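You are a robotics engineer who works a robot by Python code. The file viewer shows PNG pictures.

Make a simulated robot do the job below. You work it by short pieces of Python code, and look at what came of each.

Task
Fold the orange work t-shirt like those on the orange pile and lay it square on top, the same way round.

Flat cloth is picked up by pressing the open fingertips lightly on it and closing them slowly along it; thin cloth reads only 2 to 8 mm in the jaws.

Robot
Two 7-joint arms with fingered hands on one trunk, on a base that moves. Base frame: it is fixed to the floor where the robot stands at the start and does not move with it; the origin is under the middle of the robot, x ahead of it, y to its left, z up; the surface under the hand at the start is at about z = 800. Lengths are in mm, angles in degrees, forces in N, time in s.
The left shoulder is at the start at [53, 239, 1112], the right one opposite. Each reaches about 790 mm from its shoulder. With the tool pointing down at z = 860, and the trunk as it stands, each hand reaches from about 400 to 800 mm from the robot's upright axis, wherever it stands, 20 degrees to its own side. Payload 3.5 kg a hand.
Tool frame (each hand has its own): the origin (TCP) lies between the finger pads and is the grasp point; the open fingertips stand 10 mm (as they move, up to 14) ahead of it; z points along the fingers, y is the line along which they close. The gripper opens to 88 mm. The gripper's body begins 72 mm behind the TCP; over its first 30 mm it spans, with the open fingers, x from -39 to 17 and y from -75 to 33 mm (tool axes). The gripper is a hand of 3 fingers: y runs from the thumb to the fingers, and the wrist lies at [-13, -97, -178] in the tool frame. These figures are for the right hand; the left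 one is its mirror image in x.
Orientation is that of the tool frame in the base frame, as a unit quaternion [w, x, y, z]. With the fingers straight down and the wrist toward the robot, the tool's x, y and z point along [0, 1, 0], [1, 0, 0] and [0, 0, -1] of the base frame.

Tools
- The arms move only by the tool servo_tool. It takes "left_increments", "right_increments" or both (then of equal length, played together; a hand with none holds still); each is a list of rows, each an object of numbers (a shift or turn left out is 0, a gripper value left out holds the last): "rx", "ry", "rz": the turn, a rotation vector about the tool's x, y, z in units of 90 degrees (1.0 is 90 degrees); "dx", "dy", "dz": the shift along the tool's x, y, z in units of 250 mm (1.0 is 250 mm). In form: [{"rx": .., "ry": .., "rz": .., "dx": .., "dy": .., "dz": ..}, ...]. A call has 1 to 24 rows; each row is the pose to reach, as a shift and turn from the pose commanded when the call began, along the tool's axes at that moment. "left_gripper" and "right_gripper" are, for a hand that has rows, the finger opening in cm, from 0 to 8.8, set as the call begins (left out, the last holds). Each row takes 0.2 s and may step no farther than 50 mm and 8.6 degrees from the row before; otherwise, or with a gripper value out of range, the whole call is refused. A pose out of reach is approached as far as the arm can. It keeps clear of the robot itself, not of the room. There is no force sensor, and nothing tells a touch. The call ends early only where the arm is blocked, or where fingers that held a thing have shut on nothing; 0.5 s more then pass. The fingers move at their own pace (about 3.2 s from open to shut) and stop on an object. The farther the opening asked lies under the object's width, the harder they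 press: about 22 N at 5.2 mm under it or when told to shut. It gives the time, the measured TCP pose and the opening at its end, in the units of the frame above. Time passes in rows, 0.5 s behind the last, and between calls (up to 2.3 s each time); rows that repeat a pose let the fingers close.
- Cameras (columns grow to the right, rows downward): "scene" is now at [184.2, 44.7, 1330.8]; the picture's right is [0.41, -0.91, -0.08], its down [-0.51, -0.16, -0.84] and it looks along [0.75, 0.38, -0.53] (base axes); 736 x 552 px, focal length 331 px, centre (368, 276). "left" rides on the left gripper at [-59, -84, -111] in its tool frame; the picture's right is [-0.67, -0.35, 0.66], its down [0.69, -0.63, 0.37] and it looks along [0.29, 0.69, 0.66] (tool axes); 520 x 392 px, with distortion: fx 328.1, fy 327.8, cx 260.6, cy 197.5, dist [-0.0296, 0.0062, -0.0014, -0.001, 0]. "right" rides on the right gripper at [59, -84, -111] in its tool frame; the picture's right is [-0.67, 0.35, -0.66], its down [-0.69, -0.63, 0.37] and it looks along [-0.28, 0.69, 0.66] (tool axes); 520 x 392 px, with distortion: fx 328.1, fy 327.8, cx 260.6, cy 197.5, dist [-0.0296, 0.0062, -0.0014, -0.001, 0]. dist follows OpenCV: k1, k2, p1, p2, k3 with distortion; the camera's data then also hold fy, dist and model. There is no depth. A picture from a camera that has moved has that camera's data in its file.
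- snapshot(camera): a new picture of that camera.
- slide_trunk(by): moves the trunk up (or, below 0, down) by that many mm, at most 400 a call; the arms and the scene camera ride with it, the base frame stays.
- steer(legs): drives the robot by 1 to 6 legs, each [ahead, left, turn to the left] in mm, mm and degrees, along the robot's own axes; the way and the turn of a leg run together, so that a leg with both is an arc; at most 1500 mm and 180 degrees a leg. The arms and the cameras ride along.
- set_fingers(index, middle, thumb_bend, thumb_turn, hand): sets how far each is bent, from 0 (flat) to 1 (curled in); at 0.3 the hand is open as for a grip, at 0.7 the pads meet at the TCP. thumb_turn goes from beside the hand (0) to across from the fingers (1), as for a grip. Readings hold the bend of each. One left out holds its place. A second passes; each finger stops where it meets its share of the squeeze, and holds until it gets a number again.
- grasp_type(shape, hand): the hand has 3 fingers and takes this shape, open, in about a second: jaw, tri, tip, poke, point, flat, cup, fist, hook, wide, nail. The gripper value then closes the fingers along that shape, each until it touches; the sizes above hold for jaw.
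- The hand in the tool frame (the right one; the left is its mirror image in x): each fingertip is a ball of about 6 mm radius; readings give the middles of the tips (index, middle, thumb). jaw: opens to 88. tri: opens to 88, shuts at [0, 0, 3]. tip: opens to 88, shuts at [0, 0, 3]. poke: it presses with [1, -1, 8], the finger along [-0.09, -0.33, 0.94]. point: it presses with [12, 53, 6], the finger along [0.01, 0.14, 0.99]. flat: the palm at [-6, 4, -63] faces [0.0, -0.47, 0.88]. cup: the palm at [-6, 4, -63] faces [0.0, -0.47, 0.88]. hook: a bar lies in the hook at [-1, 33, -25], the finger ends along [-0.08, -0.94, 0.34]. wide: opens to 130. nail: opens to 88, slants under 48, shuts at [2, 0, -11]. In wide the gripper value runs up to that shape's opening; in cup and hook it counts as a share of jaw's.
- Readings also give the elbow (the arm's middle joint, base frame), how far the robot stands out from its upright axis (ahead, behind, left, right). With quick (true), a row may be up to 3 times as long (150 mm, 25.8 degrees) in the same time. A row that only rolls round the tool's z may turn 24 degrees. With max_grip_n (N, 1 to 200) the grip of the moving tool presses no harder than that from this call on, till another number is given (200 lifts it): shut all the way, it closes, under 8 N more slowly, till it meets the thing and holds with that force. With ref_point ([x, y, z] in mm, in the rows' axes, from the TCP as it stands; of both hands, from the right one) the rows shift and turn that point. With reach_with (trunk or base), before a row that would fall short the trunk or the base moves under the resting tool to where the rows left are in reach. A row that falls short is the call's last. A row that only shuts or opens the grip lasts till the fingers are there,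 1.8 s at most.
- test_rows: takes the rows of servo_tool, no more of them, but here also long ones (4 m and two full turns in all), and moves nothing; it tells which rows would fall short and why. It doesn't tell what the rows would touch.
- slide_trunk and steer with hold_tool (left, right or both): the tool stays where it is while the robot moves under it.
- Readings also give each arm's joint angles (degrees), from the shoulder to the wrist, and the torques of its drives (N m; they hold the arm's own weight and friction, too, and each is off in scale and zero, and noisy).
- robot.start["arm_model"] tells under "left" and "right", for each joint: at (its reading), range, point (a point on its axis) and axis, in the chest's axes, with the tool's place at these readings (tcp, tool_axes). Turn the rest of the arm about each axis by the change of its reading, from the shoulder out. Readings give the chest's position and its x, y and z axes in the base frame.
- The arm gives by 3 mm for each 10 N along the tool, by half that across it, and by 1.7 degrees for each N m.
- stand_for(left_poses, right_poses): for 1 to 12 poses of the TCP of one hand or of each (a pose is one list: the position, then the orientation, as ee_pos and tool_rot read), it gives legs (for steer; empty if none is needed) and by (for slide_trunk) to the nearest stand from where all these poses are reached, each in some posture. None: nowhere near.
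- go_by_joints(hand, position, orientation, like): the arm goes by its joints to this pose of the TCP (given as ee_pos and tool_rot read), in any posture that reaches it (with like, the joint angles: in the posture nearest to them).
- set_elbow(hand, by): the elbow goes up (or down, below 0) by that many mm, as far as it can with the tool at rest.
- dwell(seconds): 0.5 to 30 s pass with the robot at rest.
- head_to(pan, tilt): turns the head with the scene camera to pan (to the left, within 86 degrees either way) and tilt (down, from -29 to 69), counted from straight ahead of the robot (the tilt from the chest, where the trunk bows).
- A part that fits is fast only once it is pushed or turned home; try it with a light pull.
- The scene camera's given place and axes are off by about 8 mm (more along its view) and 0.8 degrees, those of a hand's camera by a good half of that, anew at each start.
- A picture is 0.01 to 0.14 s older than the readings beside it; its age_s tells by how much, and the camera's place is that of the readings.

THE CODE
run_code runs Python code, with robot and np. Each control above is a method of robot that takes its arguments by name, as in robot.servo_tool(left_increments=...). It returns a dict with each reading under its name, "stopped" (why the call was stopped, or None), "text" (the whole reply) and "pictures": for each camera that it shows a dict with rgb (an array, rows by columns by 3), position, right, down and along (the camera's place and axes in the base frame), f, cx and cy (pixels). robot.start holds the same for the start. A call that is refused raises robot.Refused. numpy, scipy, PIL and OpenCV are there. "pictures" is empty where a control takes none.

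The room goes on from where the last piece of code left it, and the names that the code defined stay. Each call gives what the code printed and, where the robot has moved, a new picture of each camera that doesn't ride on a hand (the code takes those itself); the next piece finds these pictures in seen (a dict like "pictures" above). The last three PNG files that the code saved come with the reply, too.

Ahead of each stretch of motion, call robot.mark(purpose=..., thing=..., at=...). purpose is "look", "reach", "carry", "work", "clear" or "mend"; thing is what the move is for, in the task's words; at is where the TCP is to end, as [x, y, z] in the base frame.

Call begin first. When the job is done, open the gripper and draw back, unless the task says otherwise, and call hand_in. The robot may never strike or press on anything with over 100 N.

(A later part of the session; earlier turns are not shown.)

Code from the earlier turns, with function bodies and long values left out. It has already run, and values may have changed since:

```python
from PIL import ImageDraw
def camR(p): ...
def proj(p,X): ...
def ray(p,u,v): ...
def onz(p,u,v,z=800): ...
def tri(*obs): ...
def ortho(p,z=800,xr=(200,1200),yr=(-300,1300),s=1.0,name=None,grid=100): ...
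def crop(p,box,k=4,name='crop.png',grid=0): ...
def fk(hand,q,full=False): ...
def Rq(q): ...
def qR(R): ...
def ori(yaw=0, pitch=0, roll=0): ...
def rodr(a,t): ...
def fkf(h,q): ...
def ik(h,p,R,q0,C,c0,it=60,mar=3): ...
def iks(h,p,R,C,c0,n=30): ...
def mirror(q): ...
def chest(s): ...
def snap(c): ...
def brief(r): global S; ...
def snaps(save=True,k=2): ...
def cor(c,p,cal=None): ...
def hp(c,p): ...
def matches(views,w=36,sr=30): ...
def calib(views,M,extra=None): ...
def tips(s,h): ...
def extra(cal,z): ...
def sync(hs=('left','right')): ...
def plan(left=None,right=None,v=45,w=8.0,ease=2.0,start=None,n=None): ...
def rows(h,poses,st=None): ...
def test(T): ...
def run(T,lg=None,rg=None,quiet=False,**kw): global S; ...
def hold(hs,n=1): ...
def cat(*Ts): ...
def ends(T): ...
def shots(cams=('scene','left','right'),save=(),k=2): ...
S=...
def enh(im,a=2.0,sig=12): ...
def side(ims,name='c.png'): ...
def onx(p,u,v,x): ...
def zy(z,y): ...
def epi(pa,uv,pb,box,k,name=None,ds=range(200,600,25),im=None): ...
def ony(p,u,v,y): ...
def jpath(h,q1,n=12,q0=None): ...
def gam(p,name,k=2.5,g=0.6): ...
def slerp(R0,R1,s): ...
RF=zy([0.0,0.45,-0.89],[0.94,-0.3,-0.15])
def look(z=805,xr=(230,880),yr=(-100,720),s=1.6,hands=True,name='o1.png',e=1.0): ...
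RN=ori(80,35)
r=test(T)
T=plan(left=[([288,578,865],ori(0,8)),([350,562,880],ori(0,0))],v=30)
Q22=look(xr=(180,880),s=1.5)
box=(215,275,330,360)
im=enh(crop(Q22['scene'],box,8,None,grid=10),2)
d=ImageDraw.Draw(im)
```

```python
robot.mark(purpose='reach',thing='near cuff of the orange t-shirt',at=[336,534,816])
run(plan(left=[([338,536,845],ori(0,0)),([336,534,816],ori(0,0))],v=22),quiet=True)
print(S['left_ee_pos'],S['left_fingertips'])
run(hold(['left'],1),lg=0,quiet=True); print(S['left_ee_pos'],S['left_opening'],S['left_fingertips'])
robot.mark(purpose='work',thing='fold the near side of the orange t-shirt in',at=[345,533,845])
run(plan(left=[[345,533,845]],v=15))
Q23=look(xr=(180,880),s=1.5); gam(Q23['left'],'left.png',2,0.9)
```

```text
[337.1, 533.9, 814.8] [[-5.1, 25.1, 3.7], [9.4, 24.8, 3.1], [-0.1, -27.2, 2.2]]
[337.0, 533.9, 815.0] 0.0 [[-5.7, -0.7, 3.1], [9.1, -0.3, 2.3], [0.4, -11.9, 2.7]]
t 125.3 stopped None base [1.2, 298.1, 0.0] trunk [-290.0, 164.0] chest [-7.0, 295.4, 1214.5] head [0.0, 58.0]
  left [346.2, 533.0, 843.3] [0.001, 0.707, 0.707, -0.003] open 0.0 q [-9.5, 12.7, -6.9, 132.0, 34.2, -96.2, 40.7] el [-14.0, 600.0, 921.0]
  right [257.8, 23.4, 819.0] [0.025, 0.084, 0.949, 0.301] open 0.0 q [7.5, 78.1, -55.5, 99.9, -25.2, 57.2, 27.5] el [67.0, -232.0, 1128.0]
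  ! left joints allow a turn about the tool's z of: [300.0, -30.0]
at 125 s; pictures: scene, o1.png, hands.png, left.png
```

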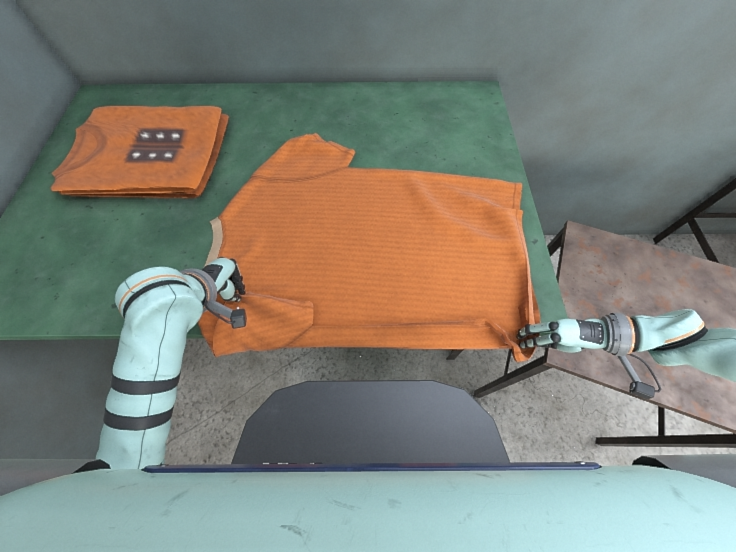

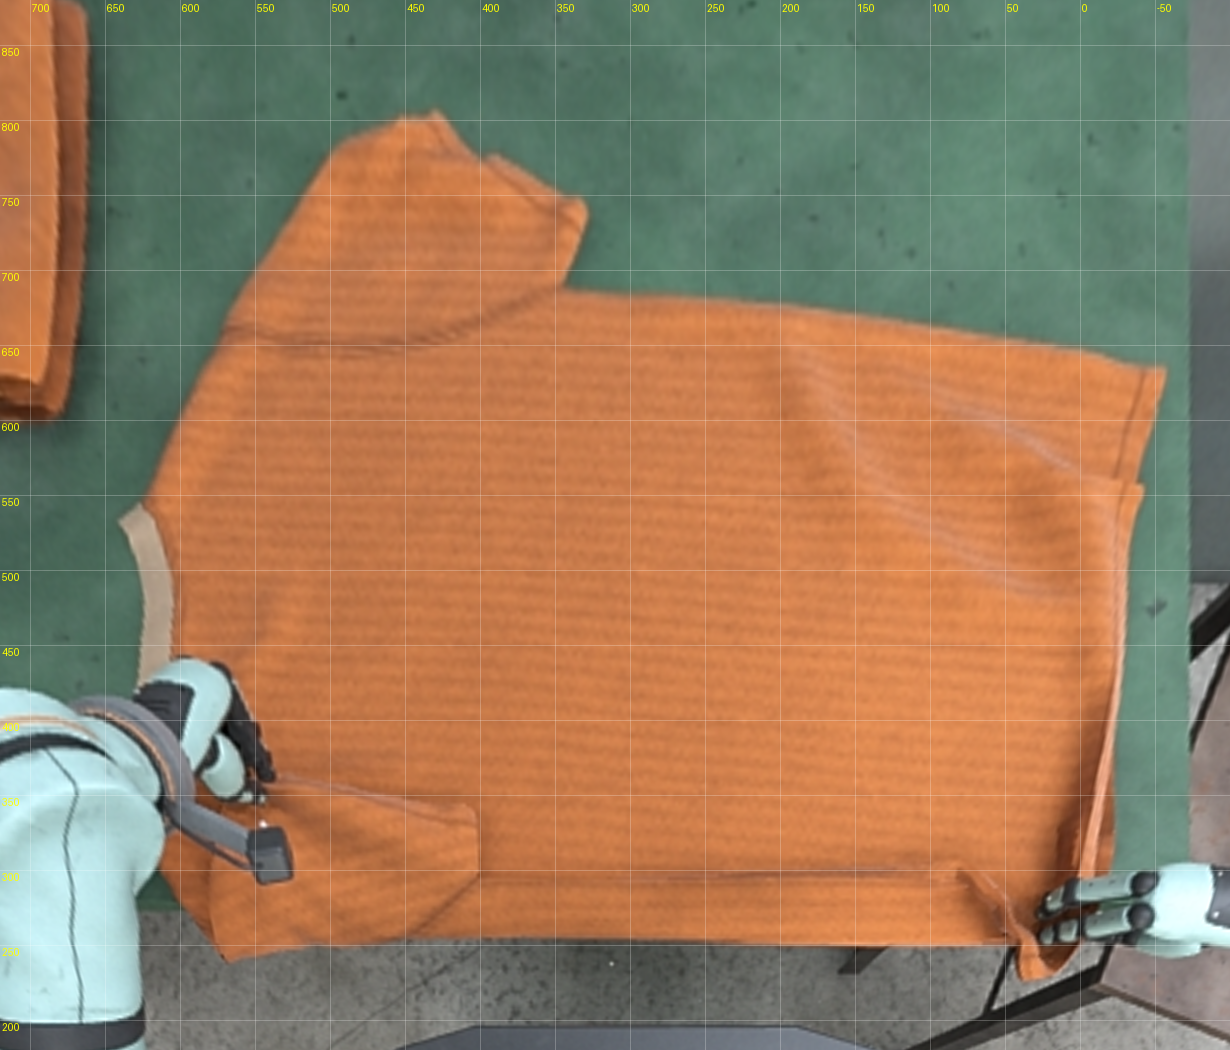

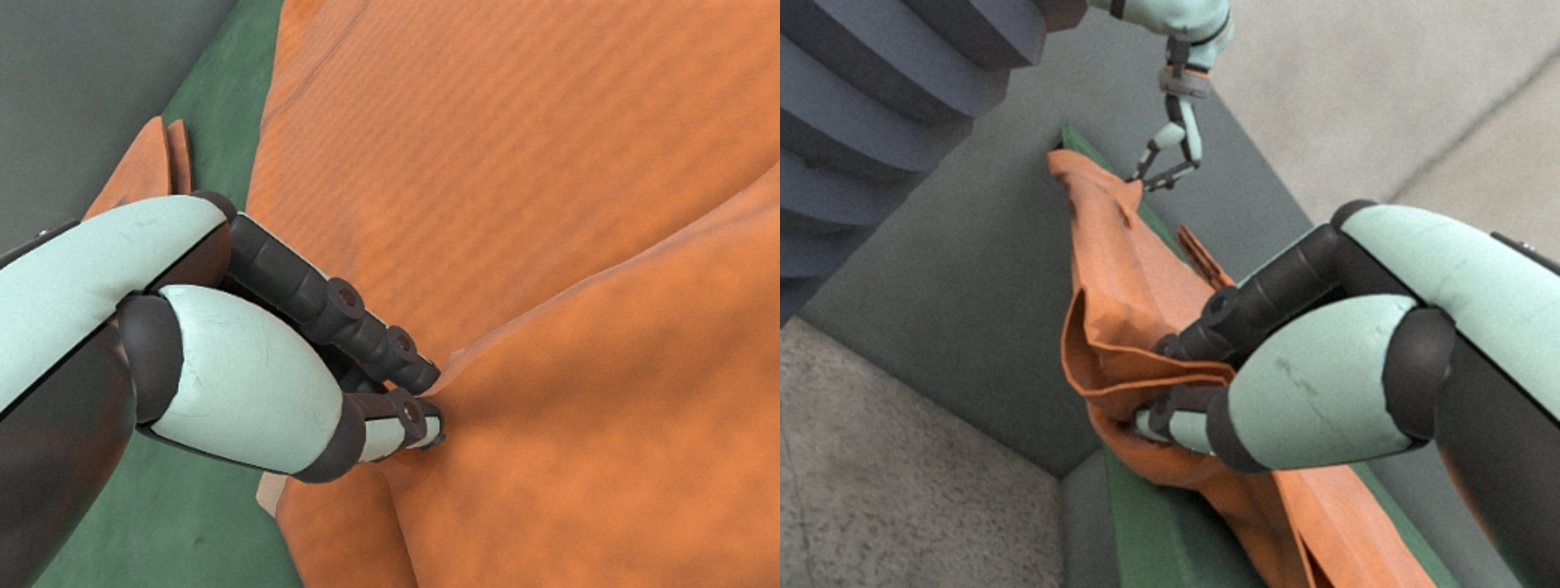

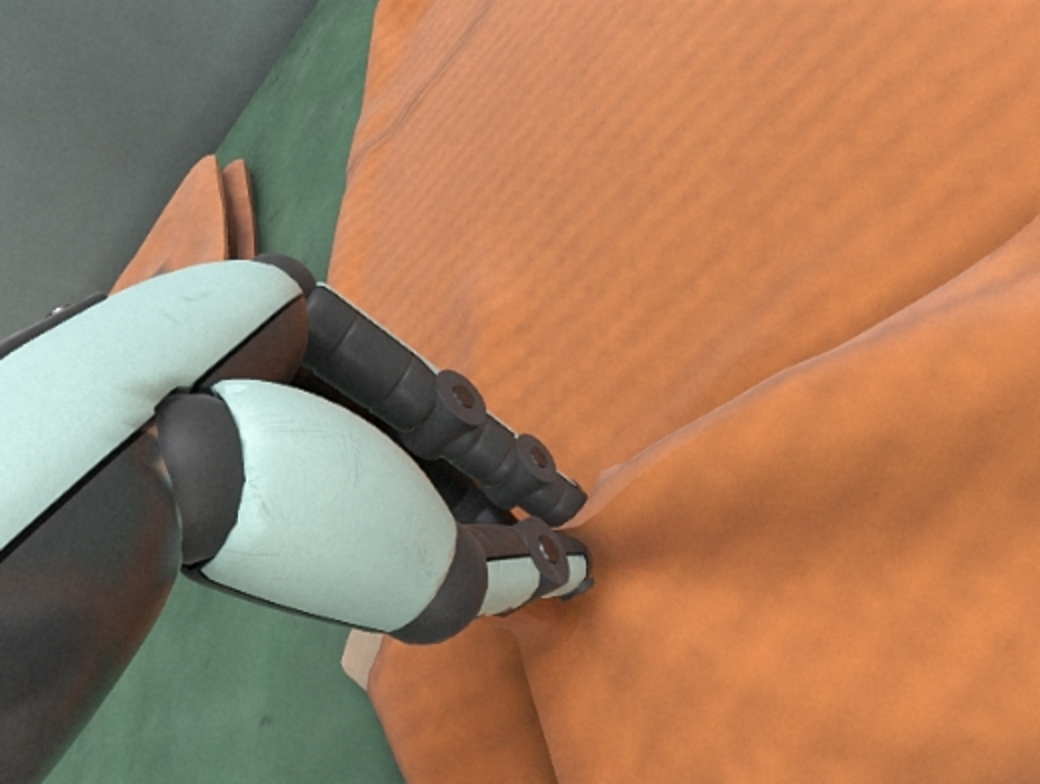

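```python
T=plan(left=[([400,527,850],ori(0,0)),([460,519,843],ori(0,0))],right=[([290,24,842],slerp(RN,RF,0.5)),([342,24,832],RF)],v=20)
r=test(T)
if 'every row' in r['text']:
    robot.mark(purpose='work',thing='fold the near side of the orange t-shirt in',at=[460,519,843])
    run(T); Q24=look(xr=(180,880),s=1.5)
```

```text
15 rows: every row is in reach
left fingertips at the last pose, as now bent (base frame): [[461.0, 513.0, 838.0], [461.0, 529.0, 839.0], [451.0, 520.0, 838.0]]
right fingertips at the last pose, as now bent (base frame): [[343.0, 30.0, 831.0], [340.0, 17.0, 822.0], [337.0, 25.0, 828.0]]
t 128.8 stopped None base [1.2, 298.1, 0.0] trunk [-290.0, 164.0] chest [-6.5, 295.7, 1214.5] head [0.0, 58.0]
  left [461.5, 518.9, 841.1] [0.001, 0.707, 0.707, -0.003] open 0.0 q [11.4, 14.0, -7.7, 110.9, 35.2, -95.0, 44.0] el [102.0, 603.0, 925.0]
  right [341.6, 23.0, 831.3] [-0.19, 0.795, 0.561, 0.135] open 0.0 q [-6.2, 63.4, -24.3, 126.4, 43.8, -56.2, 93.3] el [22.0, -208.0, 1065.9]
  ! left joints allow a turn about the tool's z of: [280.0, -50.0]
  ! right joints allow a turn about the tool's z of: [60.0, -40.0]
at 129 s; pictures: scene, o1.png, hands.png
```

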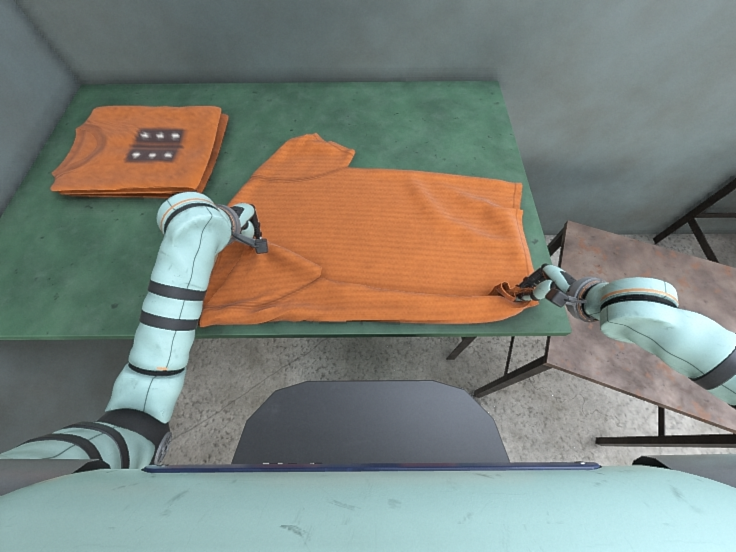

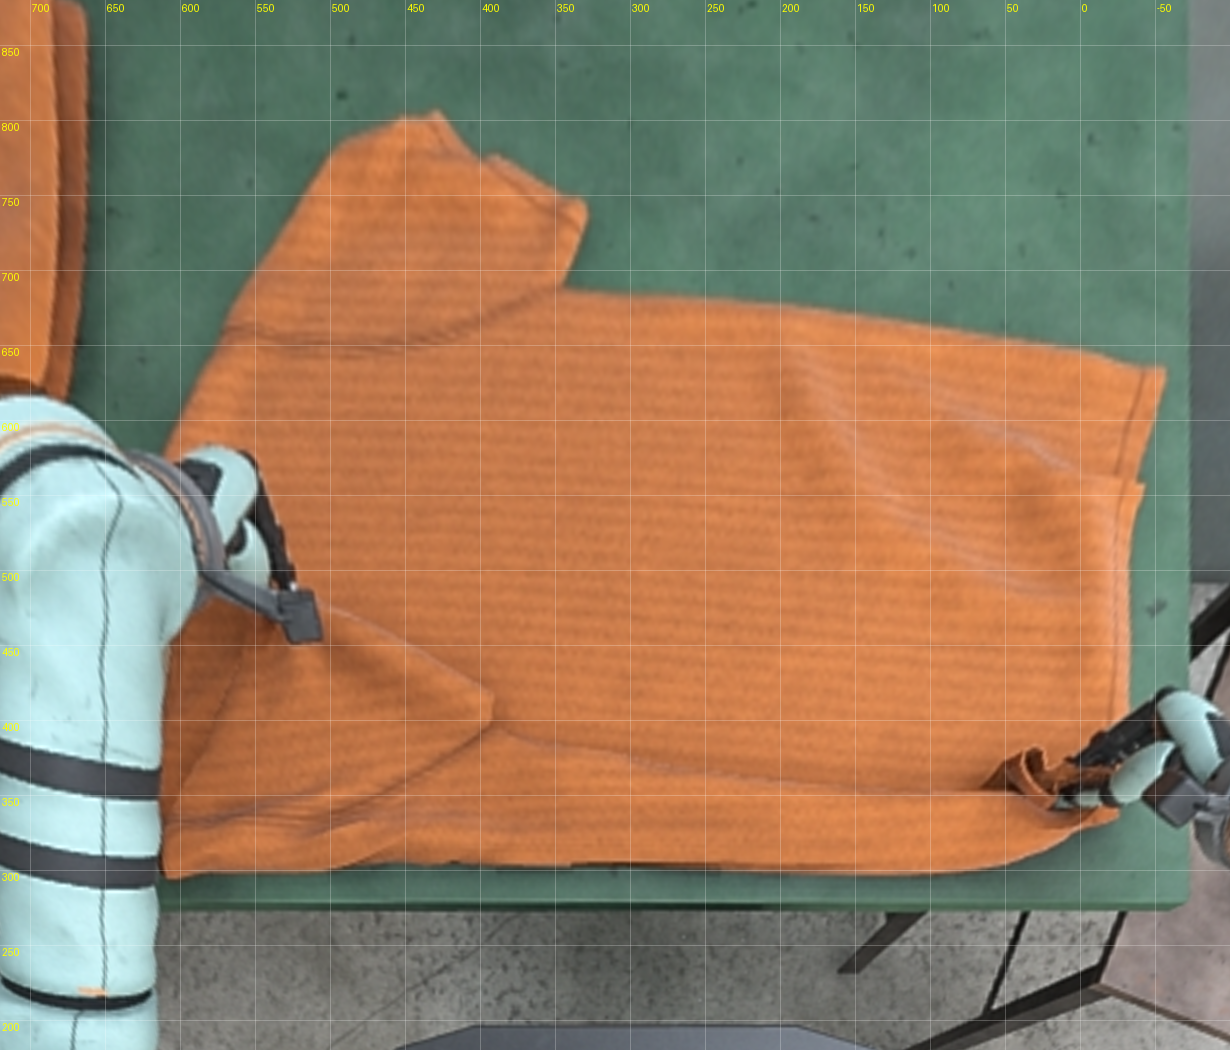

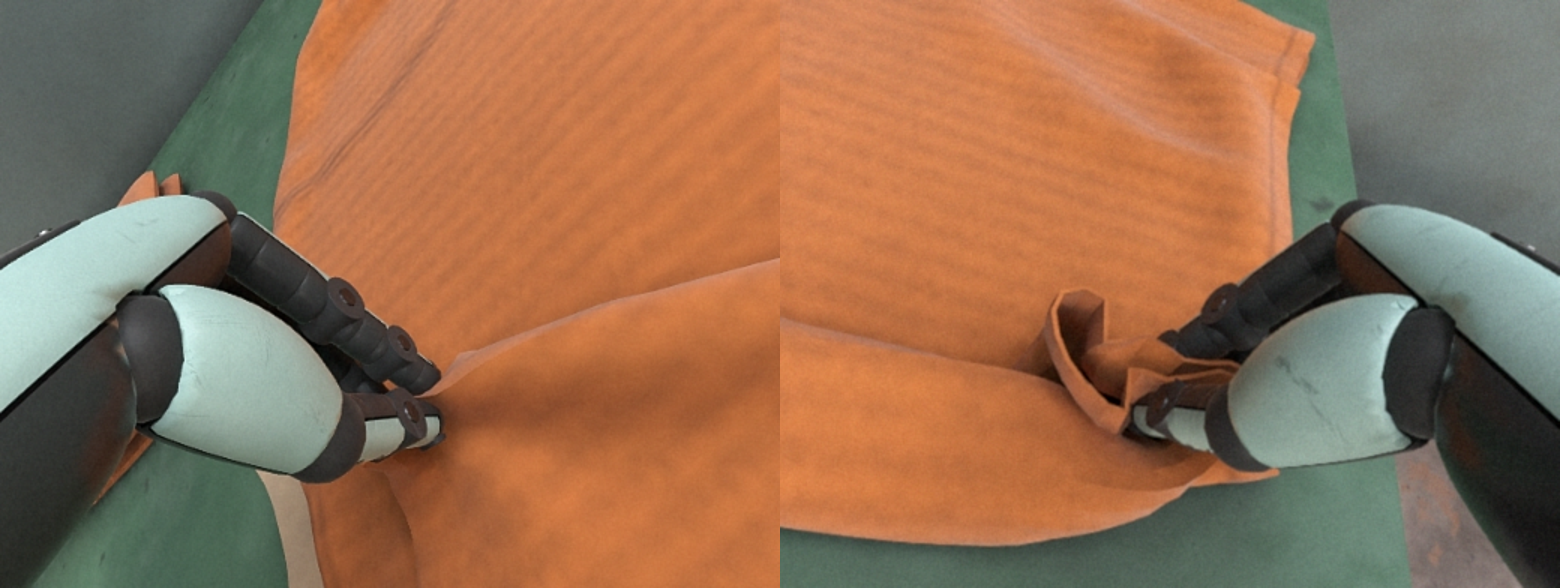

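```python
RF2=zy([0.0,0.6,-0.8],[0.97,-0.2,-0.15])
T=plan(left=[([485,515,840],ori(0,0)),([503,512,826],ori(0,0))],right=[([347,22,826],slerp(RF,RF2,.5)),([350,20,819],RF2)],v=14)
robot.mark(purpose='work',thing='fold the near side of the orange t-shirt in',at=[503,512,826])
run(T,quiet=True)
robot.mark(purpose='clear',thing='near hem corner of the orange t-shirt',at=[360,-25,870])
run(hold(['right'],1),rg=2.5,quiet=True)
run(plan(right=[([352,-8,845],RF2),([362,-22,880],RF)],v=25),rg=4.0)
Q25=look(xr=(180,880),s=1.5)
```

```text
t 133.4 stopped None base [1.2, 298.1, 0.0] trunk [-290.0, 164.0] chest [-6.1, 295.4, 1214.5] head [0.0, 58.0]
  left [504.4, 511.9, 823.7] [0.001, 0.707, 0.707, -0.003] open 0.0 q [17.9, 13.9, -8.7, 99.2, 32.6, -88.0, 42.1] el [137.0, 598.0, 934.0]
  right [362.0, -23.1, 878.6] [-0.19, 0.795, 0.561, 0.135] open 39.4 q [-4.7, 78.8, -20.9, 125.8, 55.1, -47.4, 91.6] el [40.0, -238.0, 1142.0]
  ! right joints allow a turn about the tool's z of: [60.0, -20.0]
at 133 s; pictures: scene, o1.png, hands.png
```

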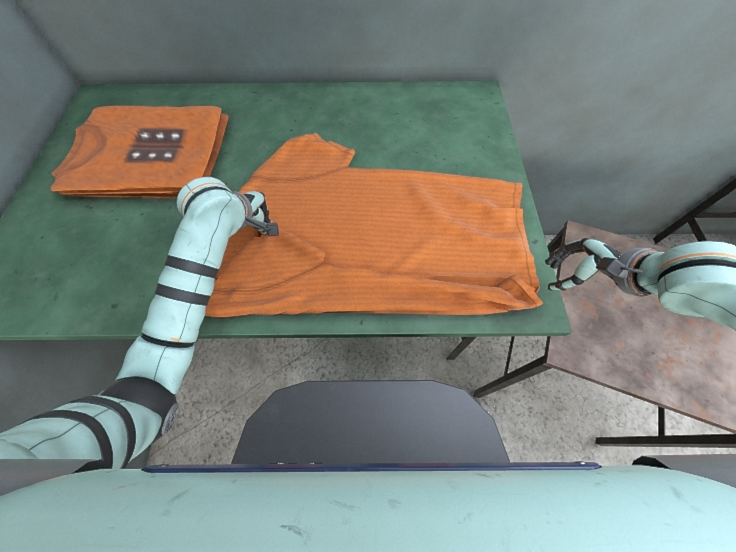

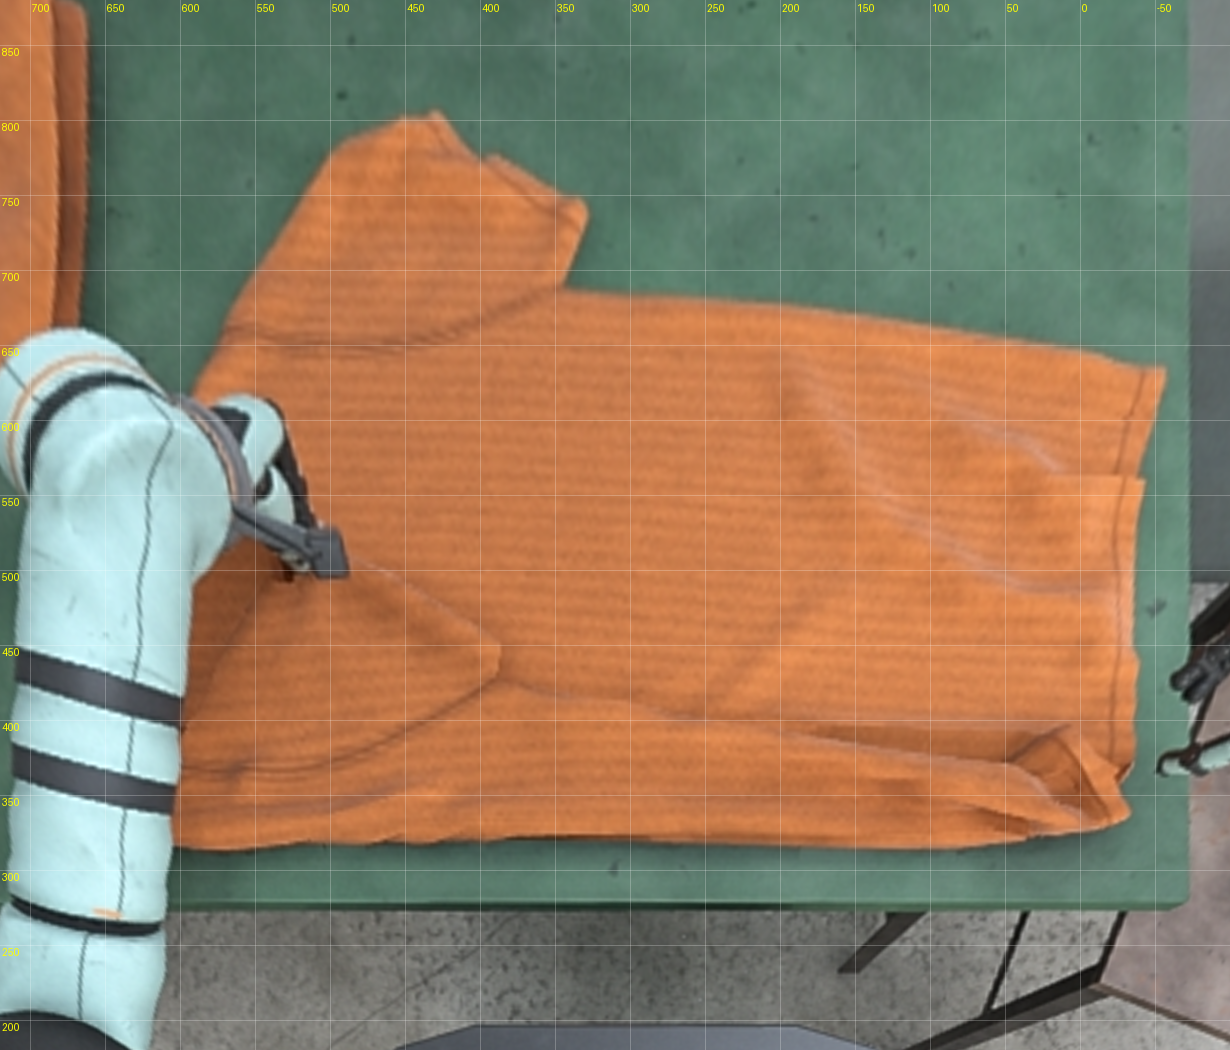

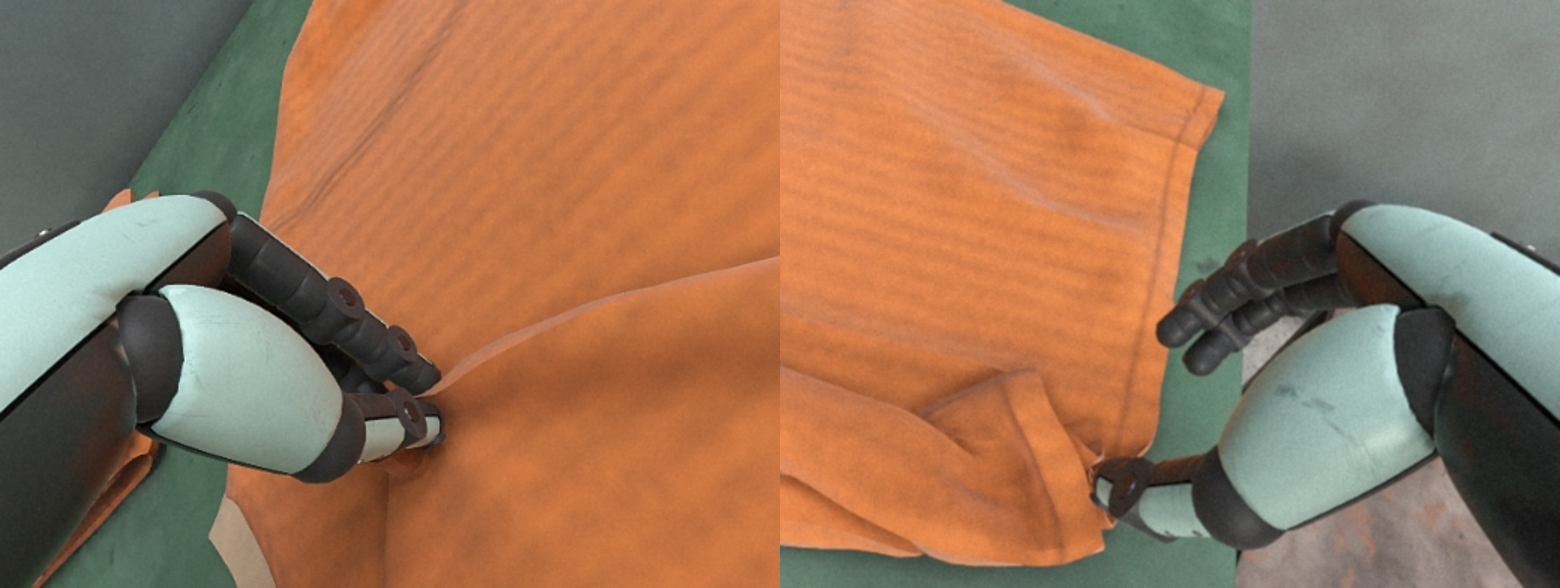

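```python
side([enh(crop(Q25['right'],(20,190,270,392),4,None,grid=20),1.2),enh(crop(Q25['scene'],(470,255,560,325),9,None,grid=10),1.2)])
print(tri((Q25['right'],170,246),(Q25['scene'],513,275.5)))
print(tri((Q25['right'],216,364),(Q25['scene'],542,301)))
```

```text
(array([387.58806944,  18.62256992, 821.290204  ]), [0.45163629690612556, 0.4516362969063454])
(array([327.86259886, -18.62636406, 832.72234971]), [1.5780132813821335, 1.5780132813819754])
at 133 s; pictures: c.png
```

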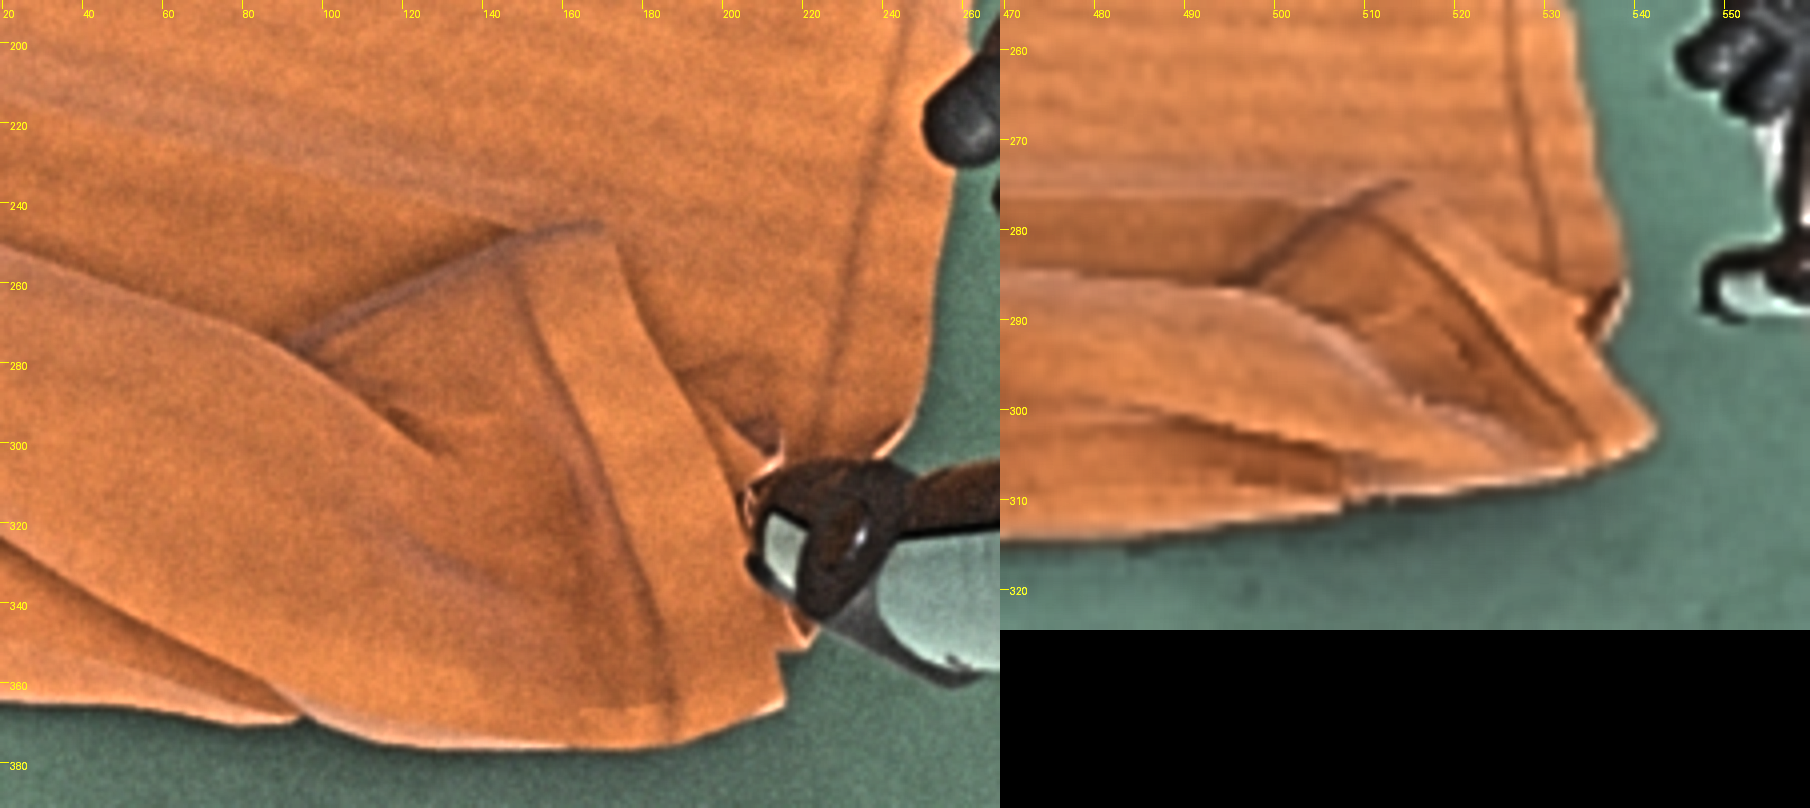

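```python
robot.mark(purpose='reach',thing='near hem corner of the orange t-shirt',at=[374,22,820])
R0=ori(-10,0,-10)
T=plan(right=[([374,18,858],R0),([374,22,820],R0)],v=22); r=test(T)
run(T,rg=3.2,quiet=True); run(hold(['right'],1),rg=0,quiet=True)
robot.mark(purpose='work',thing='smooth the near fold of the orange t-shirt',at=[392,-12,826])
run(plan(right=[([383,8,834],R0),([392,-12,828],R0)],v=12))
Q26=look(xr=(180,880),s=1.5)
```

```text
9 rows: every row is in reach
right fingertips at the last pose, as now bent (base frame): [[400.0, 21.0, 814.0], [396.0, 8.0, 818.0], [347.0, 26.0, 817.0]]
t 139.7 stopped None base [1.2, 298.1, 0.0] trunk [-290.0, 164.0] chest [-5.8, 295.9, 1214.5] head [0.0, 58.0]
  left [504.4, 512.3, 823.7] [0.001, 0.707, 0.707, -0.003] open 0.0 q [17.9, 13.9, -8.7, 99.3, 32.6, -88.0, 42.2] el [137.0, 598.0, 934.0]
  right [391.9, -12.5, 827.0] [0.054, 0.763, 0.641, -0.065] open 0.0 q [17.0, 61.3, -43.7, 122.4, 39.1, -90.7, 95.0] el [115.0, -193.0, 1060.0]
  ! right joints allow a turn about the tool's z of: [110.0, -300.0]
at 140 s; pictures: scene, o1.png, hands.png
```

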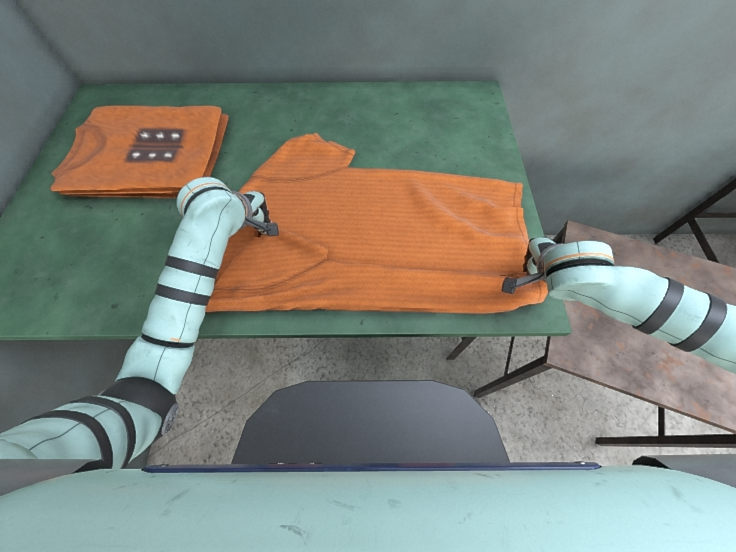

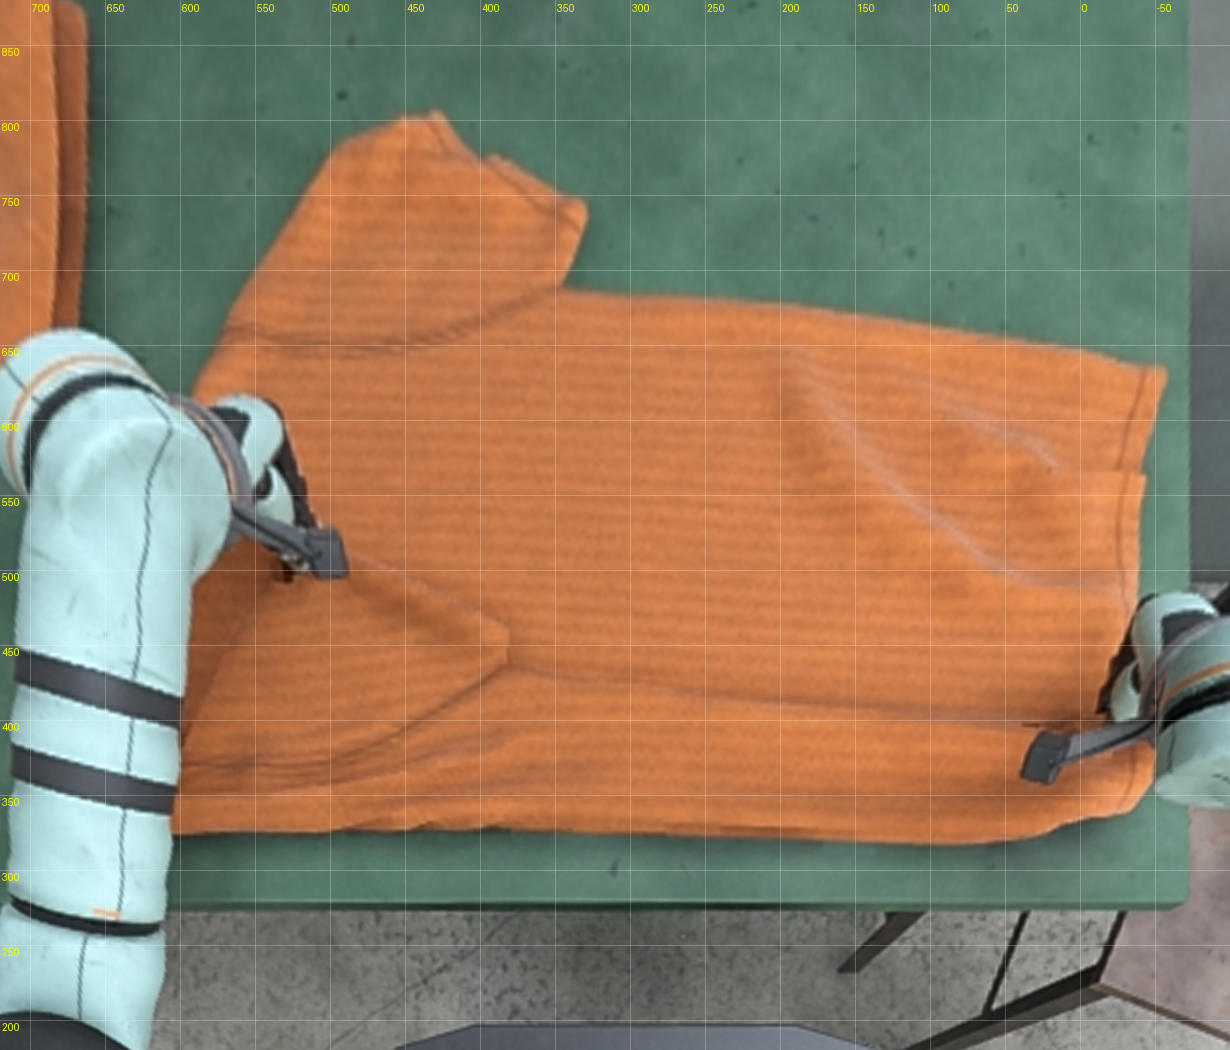

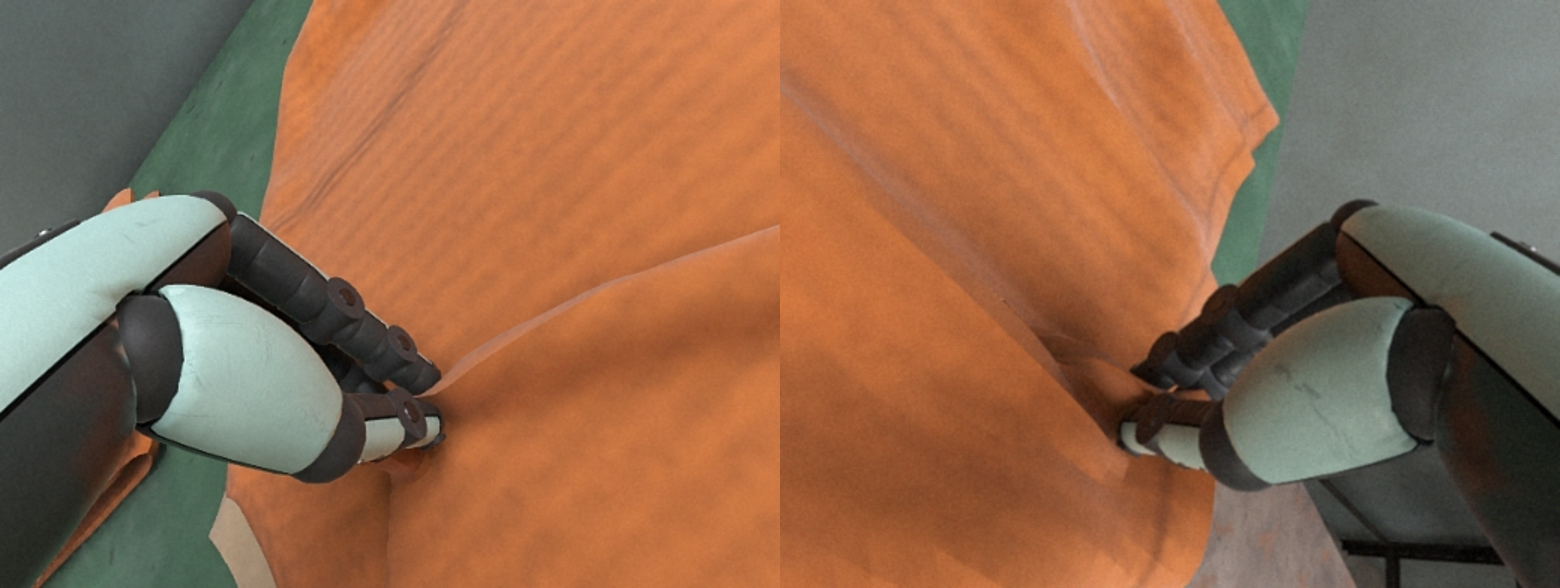

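```python
robot.mark(purpose='clear',thing='near side of the orange t-shirt',at=[560,520,900])
run(plan(left=[[505,512,821]],right=[[393,-12,822]],n=1),quiet=True)
run(hold(['left','right'],1),lg=3.0,rg=3.0,quiet=True)
T=plan(left=[([508,512,860],ori(0,0)),([580,520,910],ori(0,10))],right=[([395,-15,860],R0),([500,-50,910],ori(0,0))],v=35)
run(T,lg=5,rg=5,quiet=True)
robot.mark(purpose='reach',thing='far cuff and hem corner of the orange t-shirt',at=[770,480,812])
r=robot.slide_trunk(by=-180,hold_tool='both'); brief(r); sync(); print(S['chest axes'],S['stands out'])
Q27=look(xr=(250,900),s=1.6)
```

```text
t 146.8 stopped the arm was blocked; the commanded pose is now the measured one base [1.1, 298.3, 0.0] trunk [-174.0, 280.0] chest [33.7, 295.5, 1094.6] head [0.0, 58.0]
  left [580.7, 521.8, 910.5] [0.062, 0.705, 0.704, 0.06] open 47.6 q [43.7, 13.7, 5.6, 114.0, 49.3, -121.8, 51.5] el [269.0, 580.0, 854.0]
  right [498.7, -50.2, 912.6] [-0.002, 0.706, 0.708, 0.003] open 49.6 q [37.5, 90.9, -24.5, 121.4, 84.6, -72.6, 69.4] el [168.0, -233.0, 1099.0]
  ! stopped: the arm was blocked; the commanded pose is now the measured one
[[0.9784, 0.0025, -0.2068], [-0.0023, 1.0, 0.0012], [0.2068, -0.0007, 0.9784]] [630.0, 230.0, 340.0, 600.0]
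at 147 s; pictures: scene, o1.png, hands.png
```

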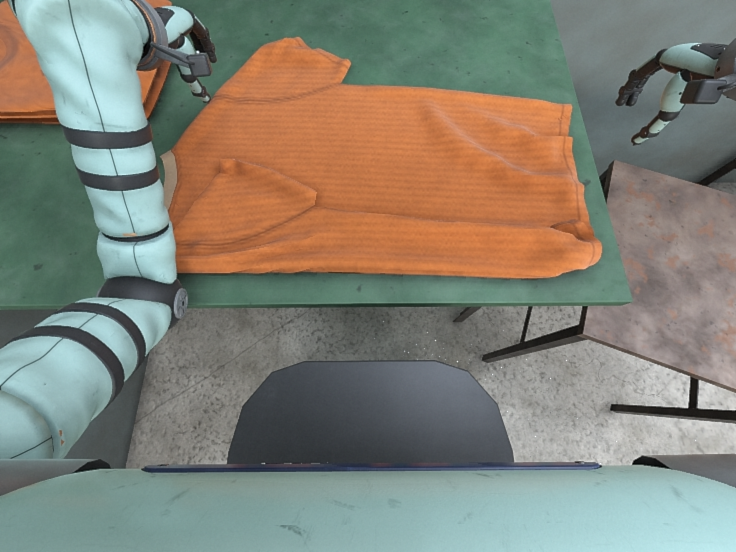

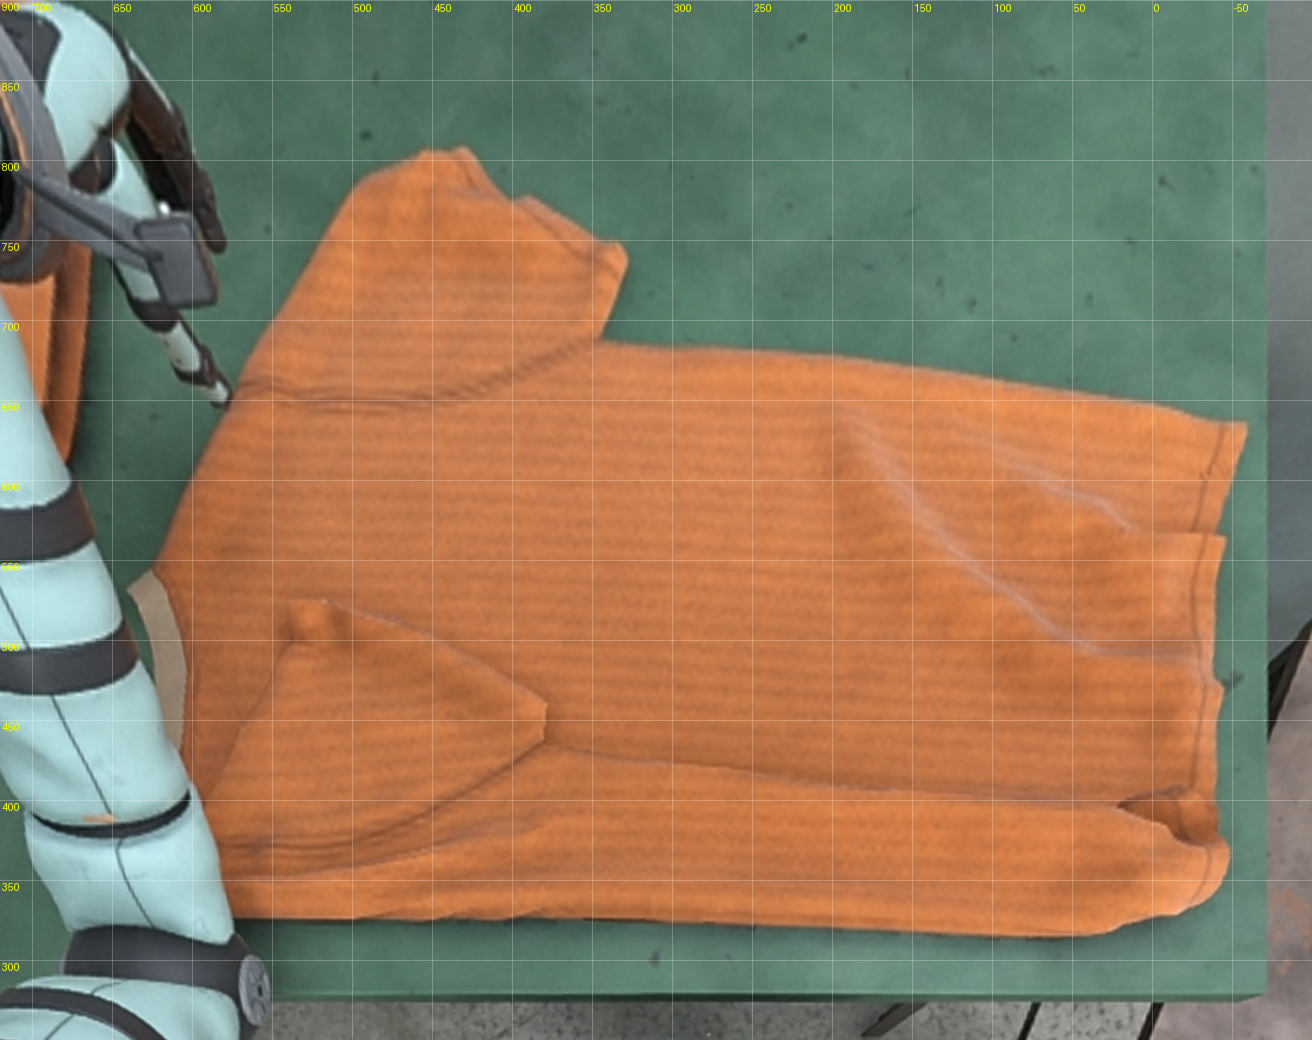

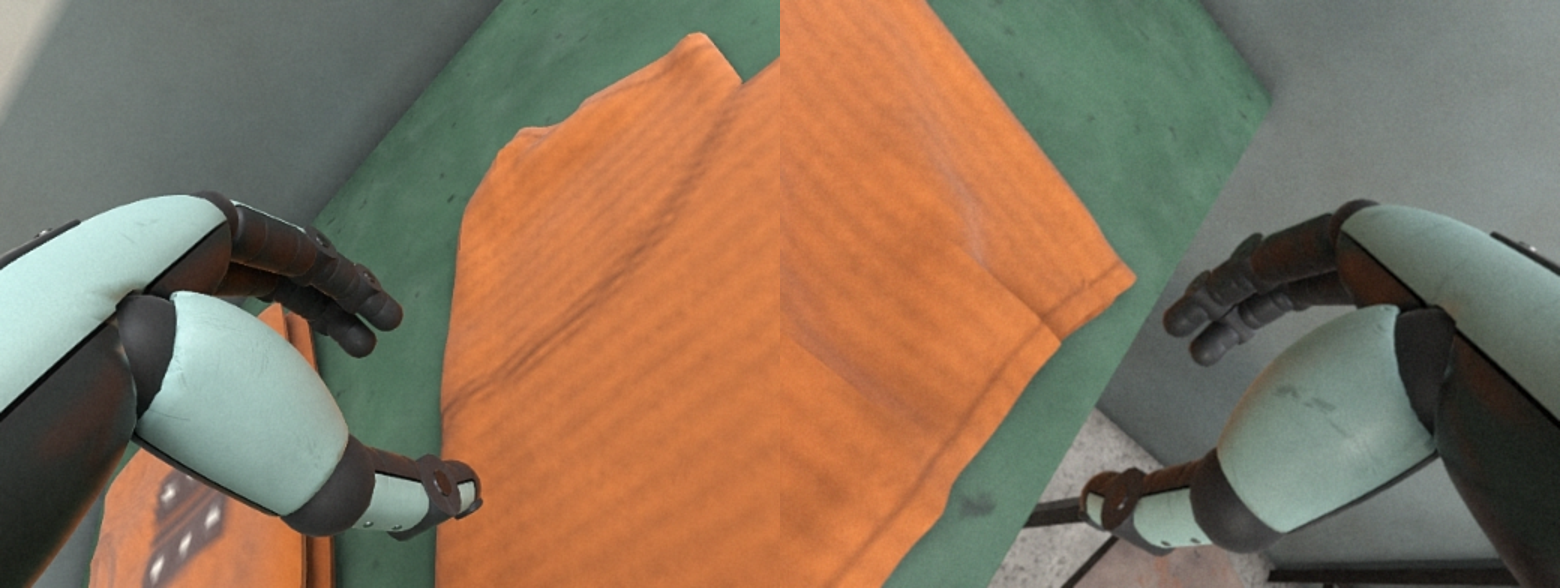

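```python
print(S['left_joint torques'])
robot.mark(purpose='mend',thing='left elbow at the table edge',at=S['left_ee_pos'])
r=robot.set_elbow(hand='left',by=170); brief(r); sync()
Q27=look(xr=(250,900),s=1.6,hands=False)
side([enh(crop(Q27['left'],(280,10,520,200),4,None,grid=20),1.5),enh(crop(Q27['scene'],(215,25,365,115),6,None,grid=20),1.5)])
```

```text
[11.21, 2.41, 1.12, 4.17, -0.09, 0.22, -0.04]
t 147.9 stopped stopped (left hand): the arm was blocked; the commanded pose is now the measured one base [1.1, 298.2, 0.0] trunk [-175.0, 280.0] chest [34.2, 295.6, 1094.8] head [0.0, 58.0]
  left [580.8, 521.8, 911.0] [0.063, 0.705, 0.704, 0.06] open 47.6 q [43.7, 13.9, 5.5, 114.2, 49.4, -121.8, 51.7] el [269.0, 581.0, 854.0]
  right [498.7, -50.1, 913.1] [-0.002, 0.706, 0.708, 0.003] open 49.6 q [37.4, 91.0, -24.5, 121.5, 84.6, -72.6, 69.5] el [168.0, -233.0, 1100.0]
  ! left hand out of reach, approached as far as the arm can: row 1
  ! stopped (left hand): the arm was blocked; the commanded pose is now the measured one
at 148 s; pictures: scene, o1.png, c.png
```

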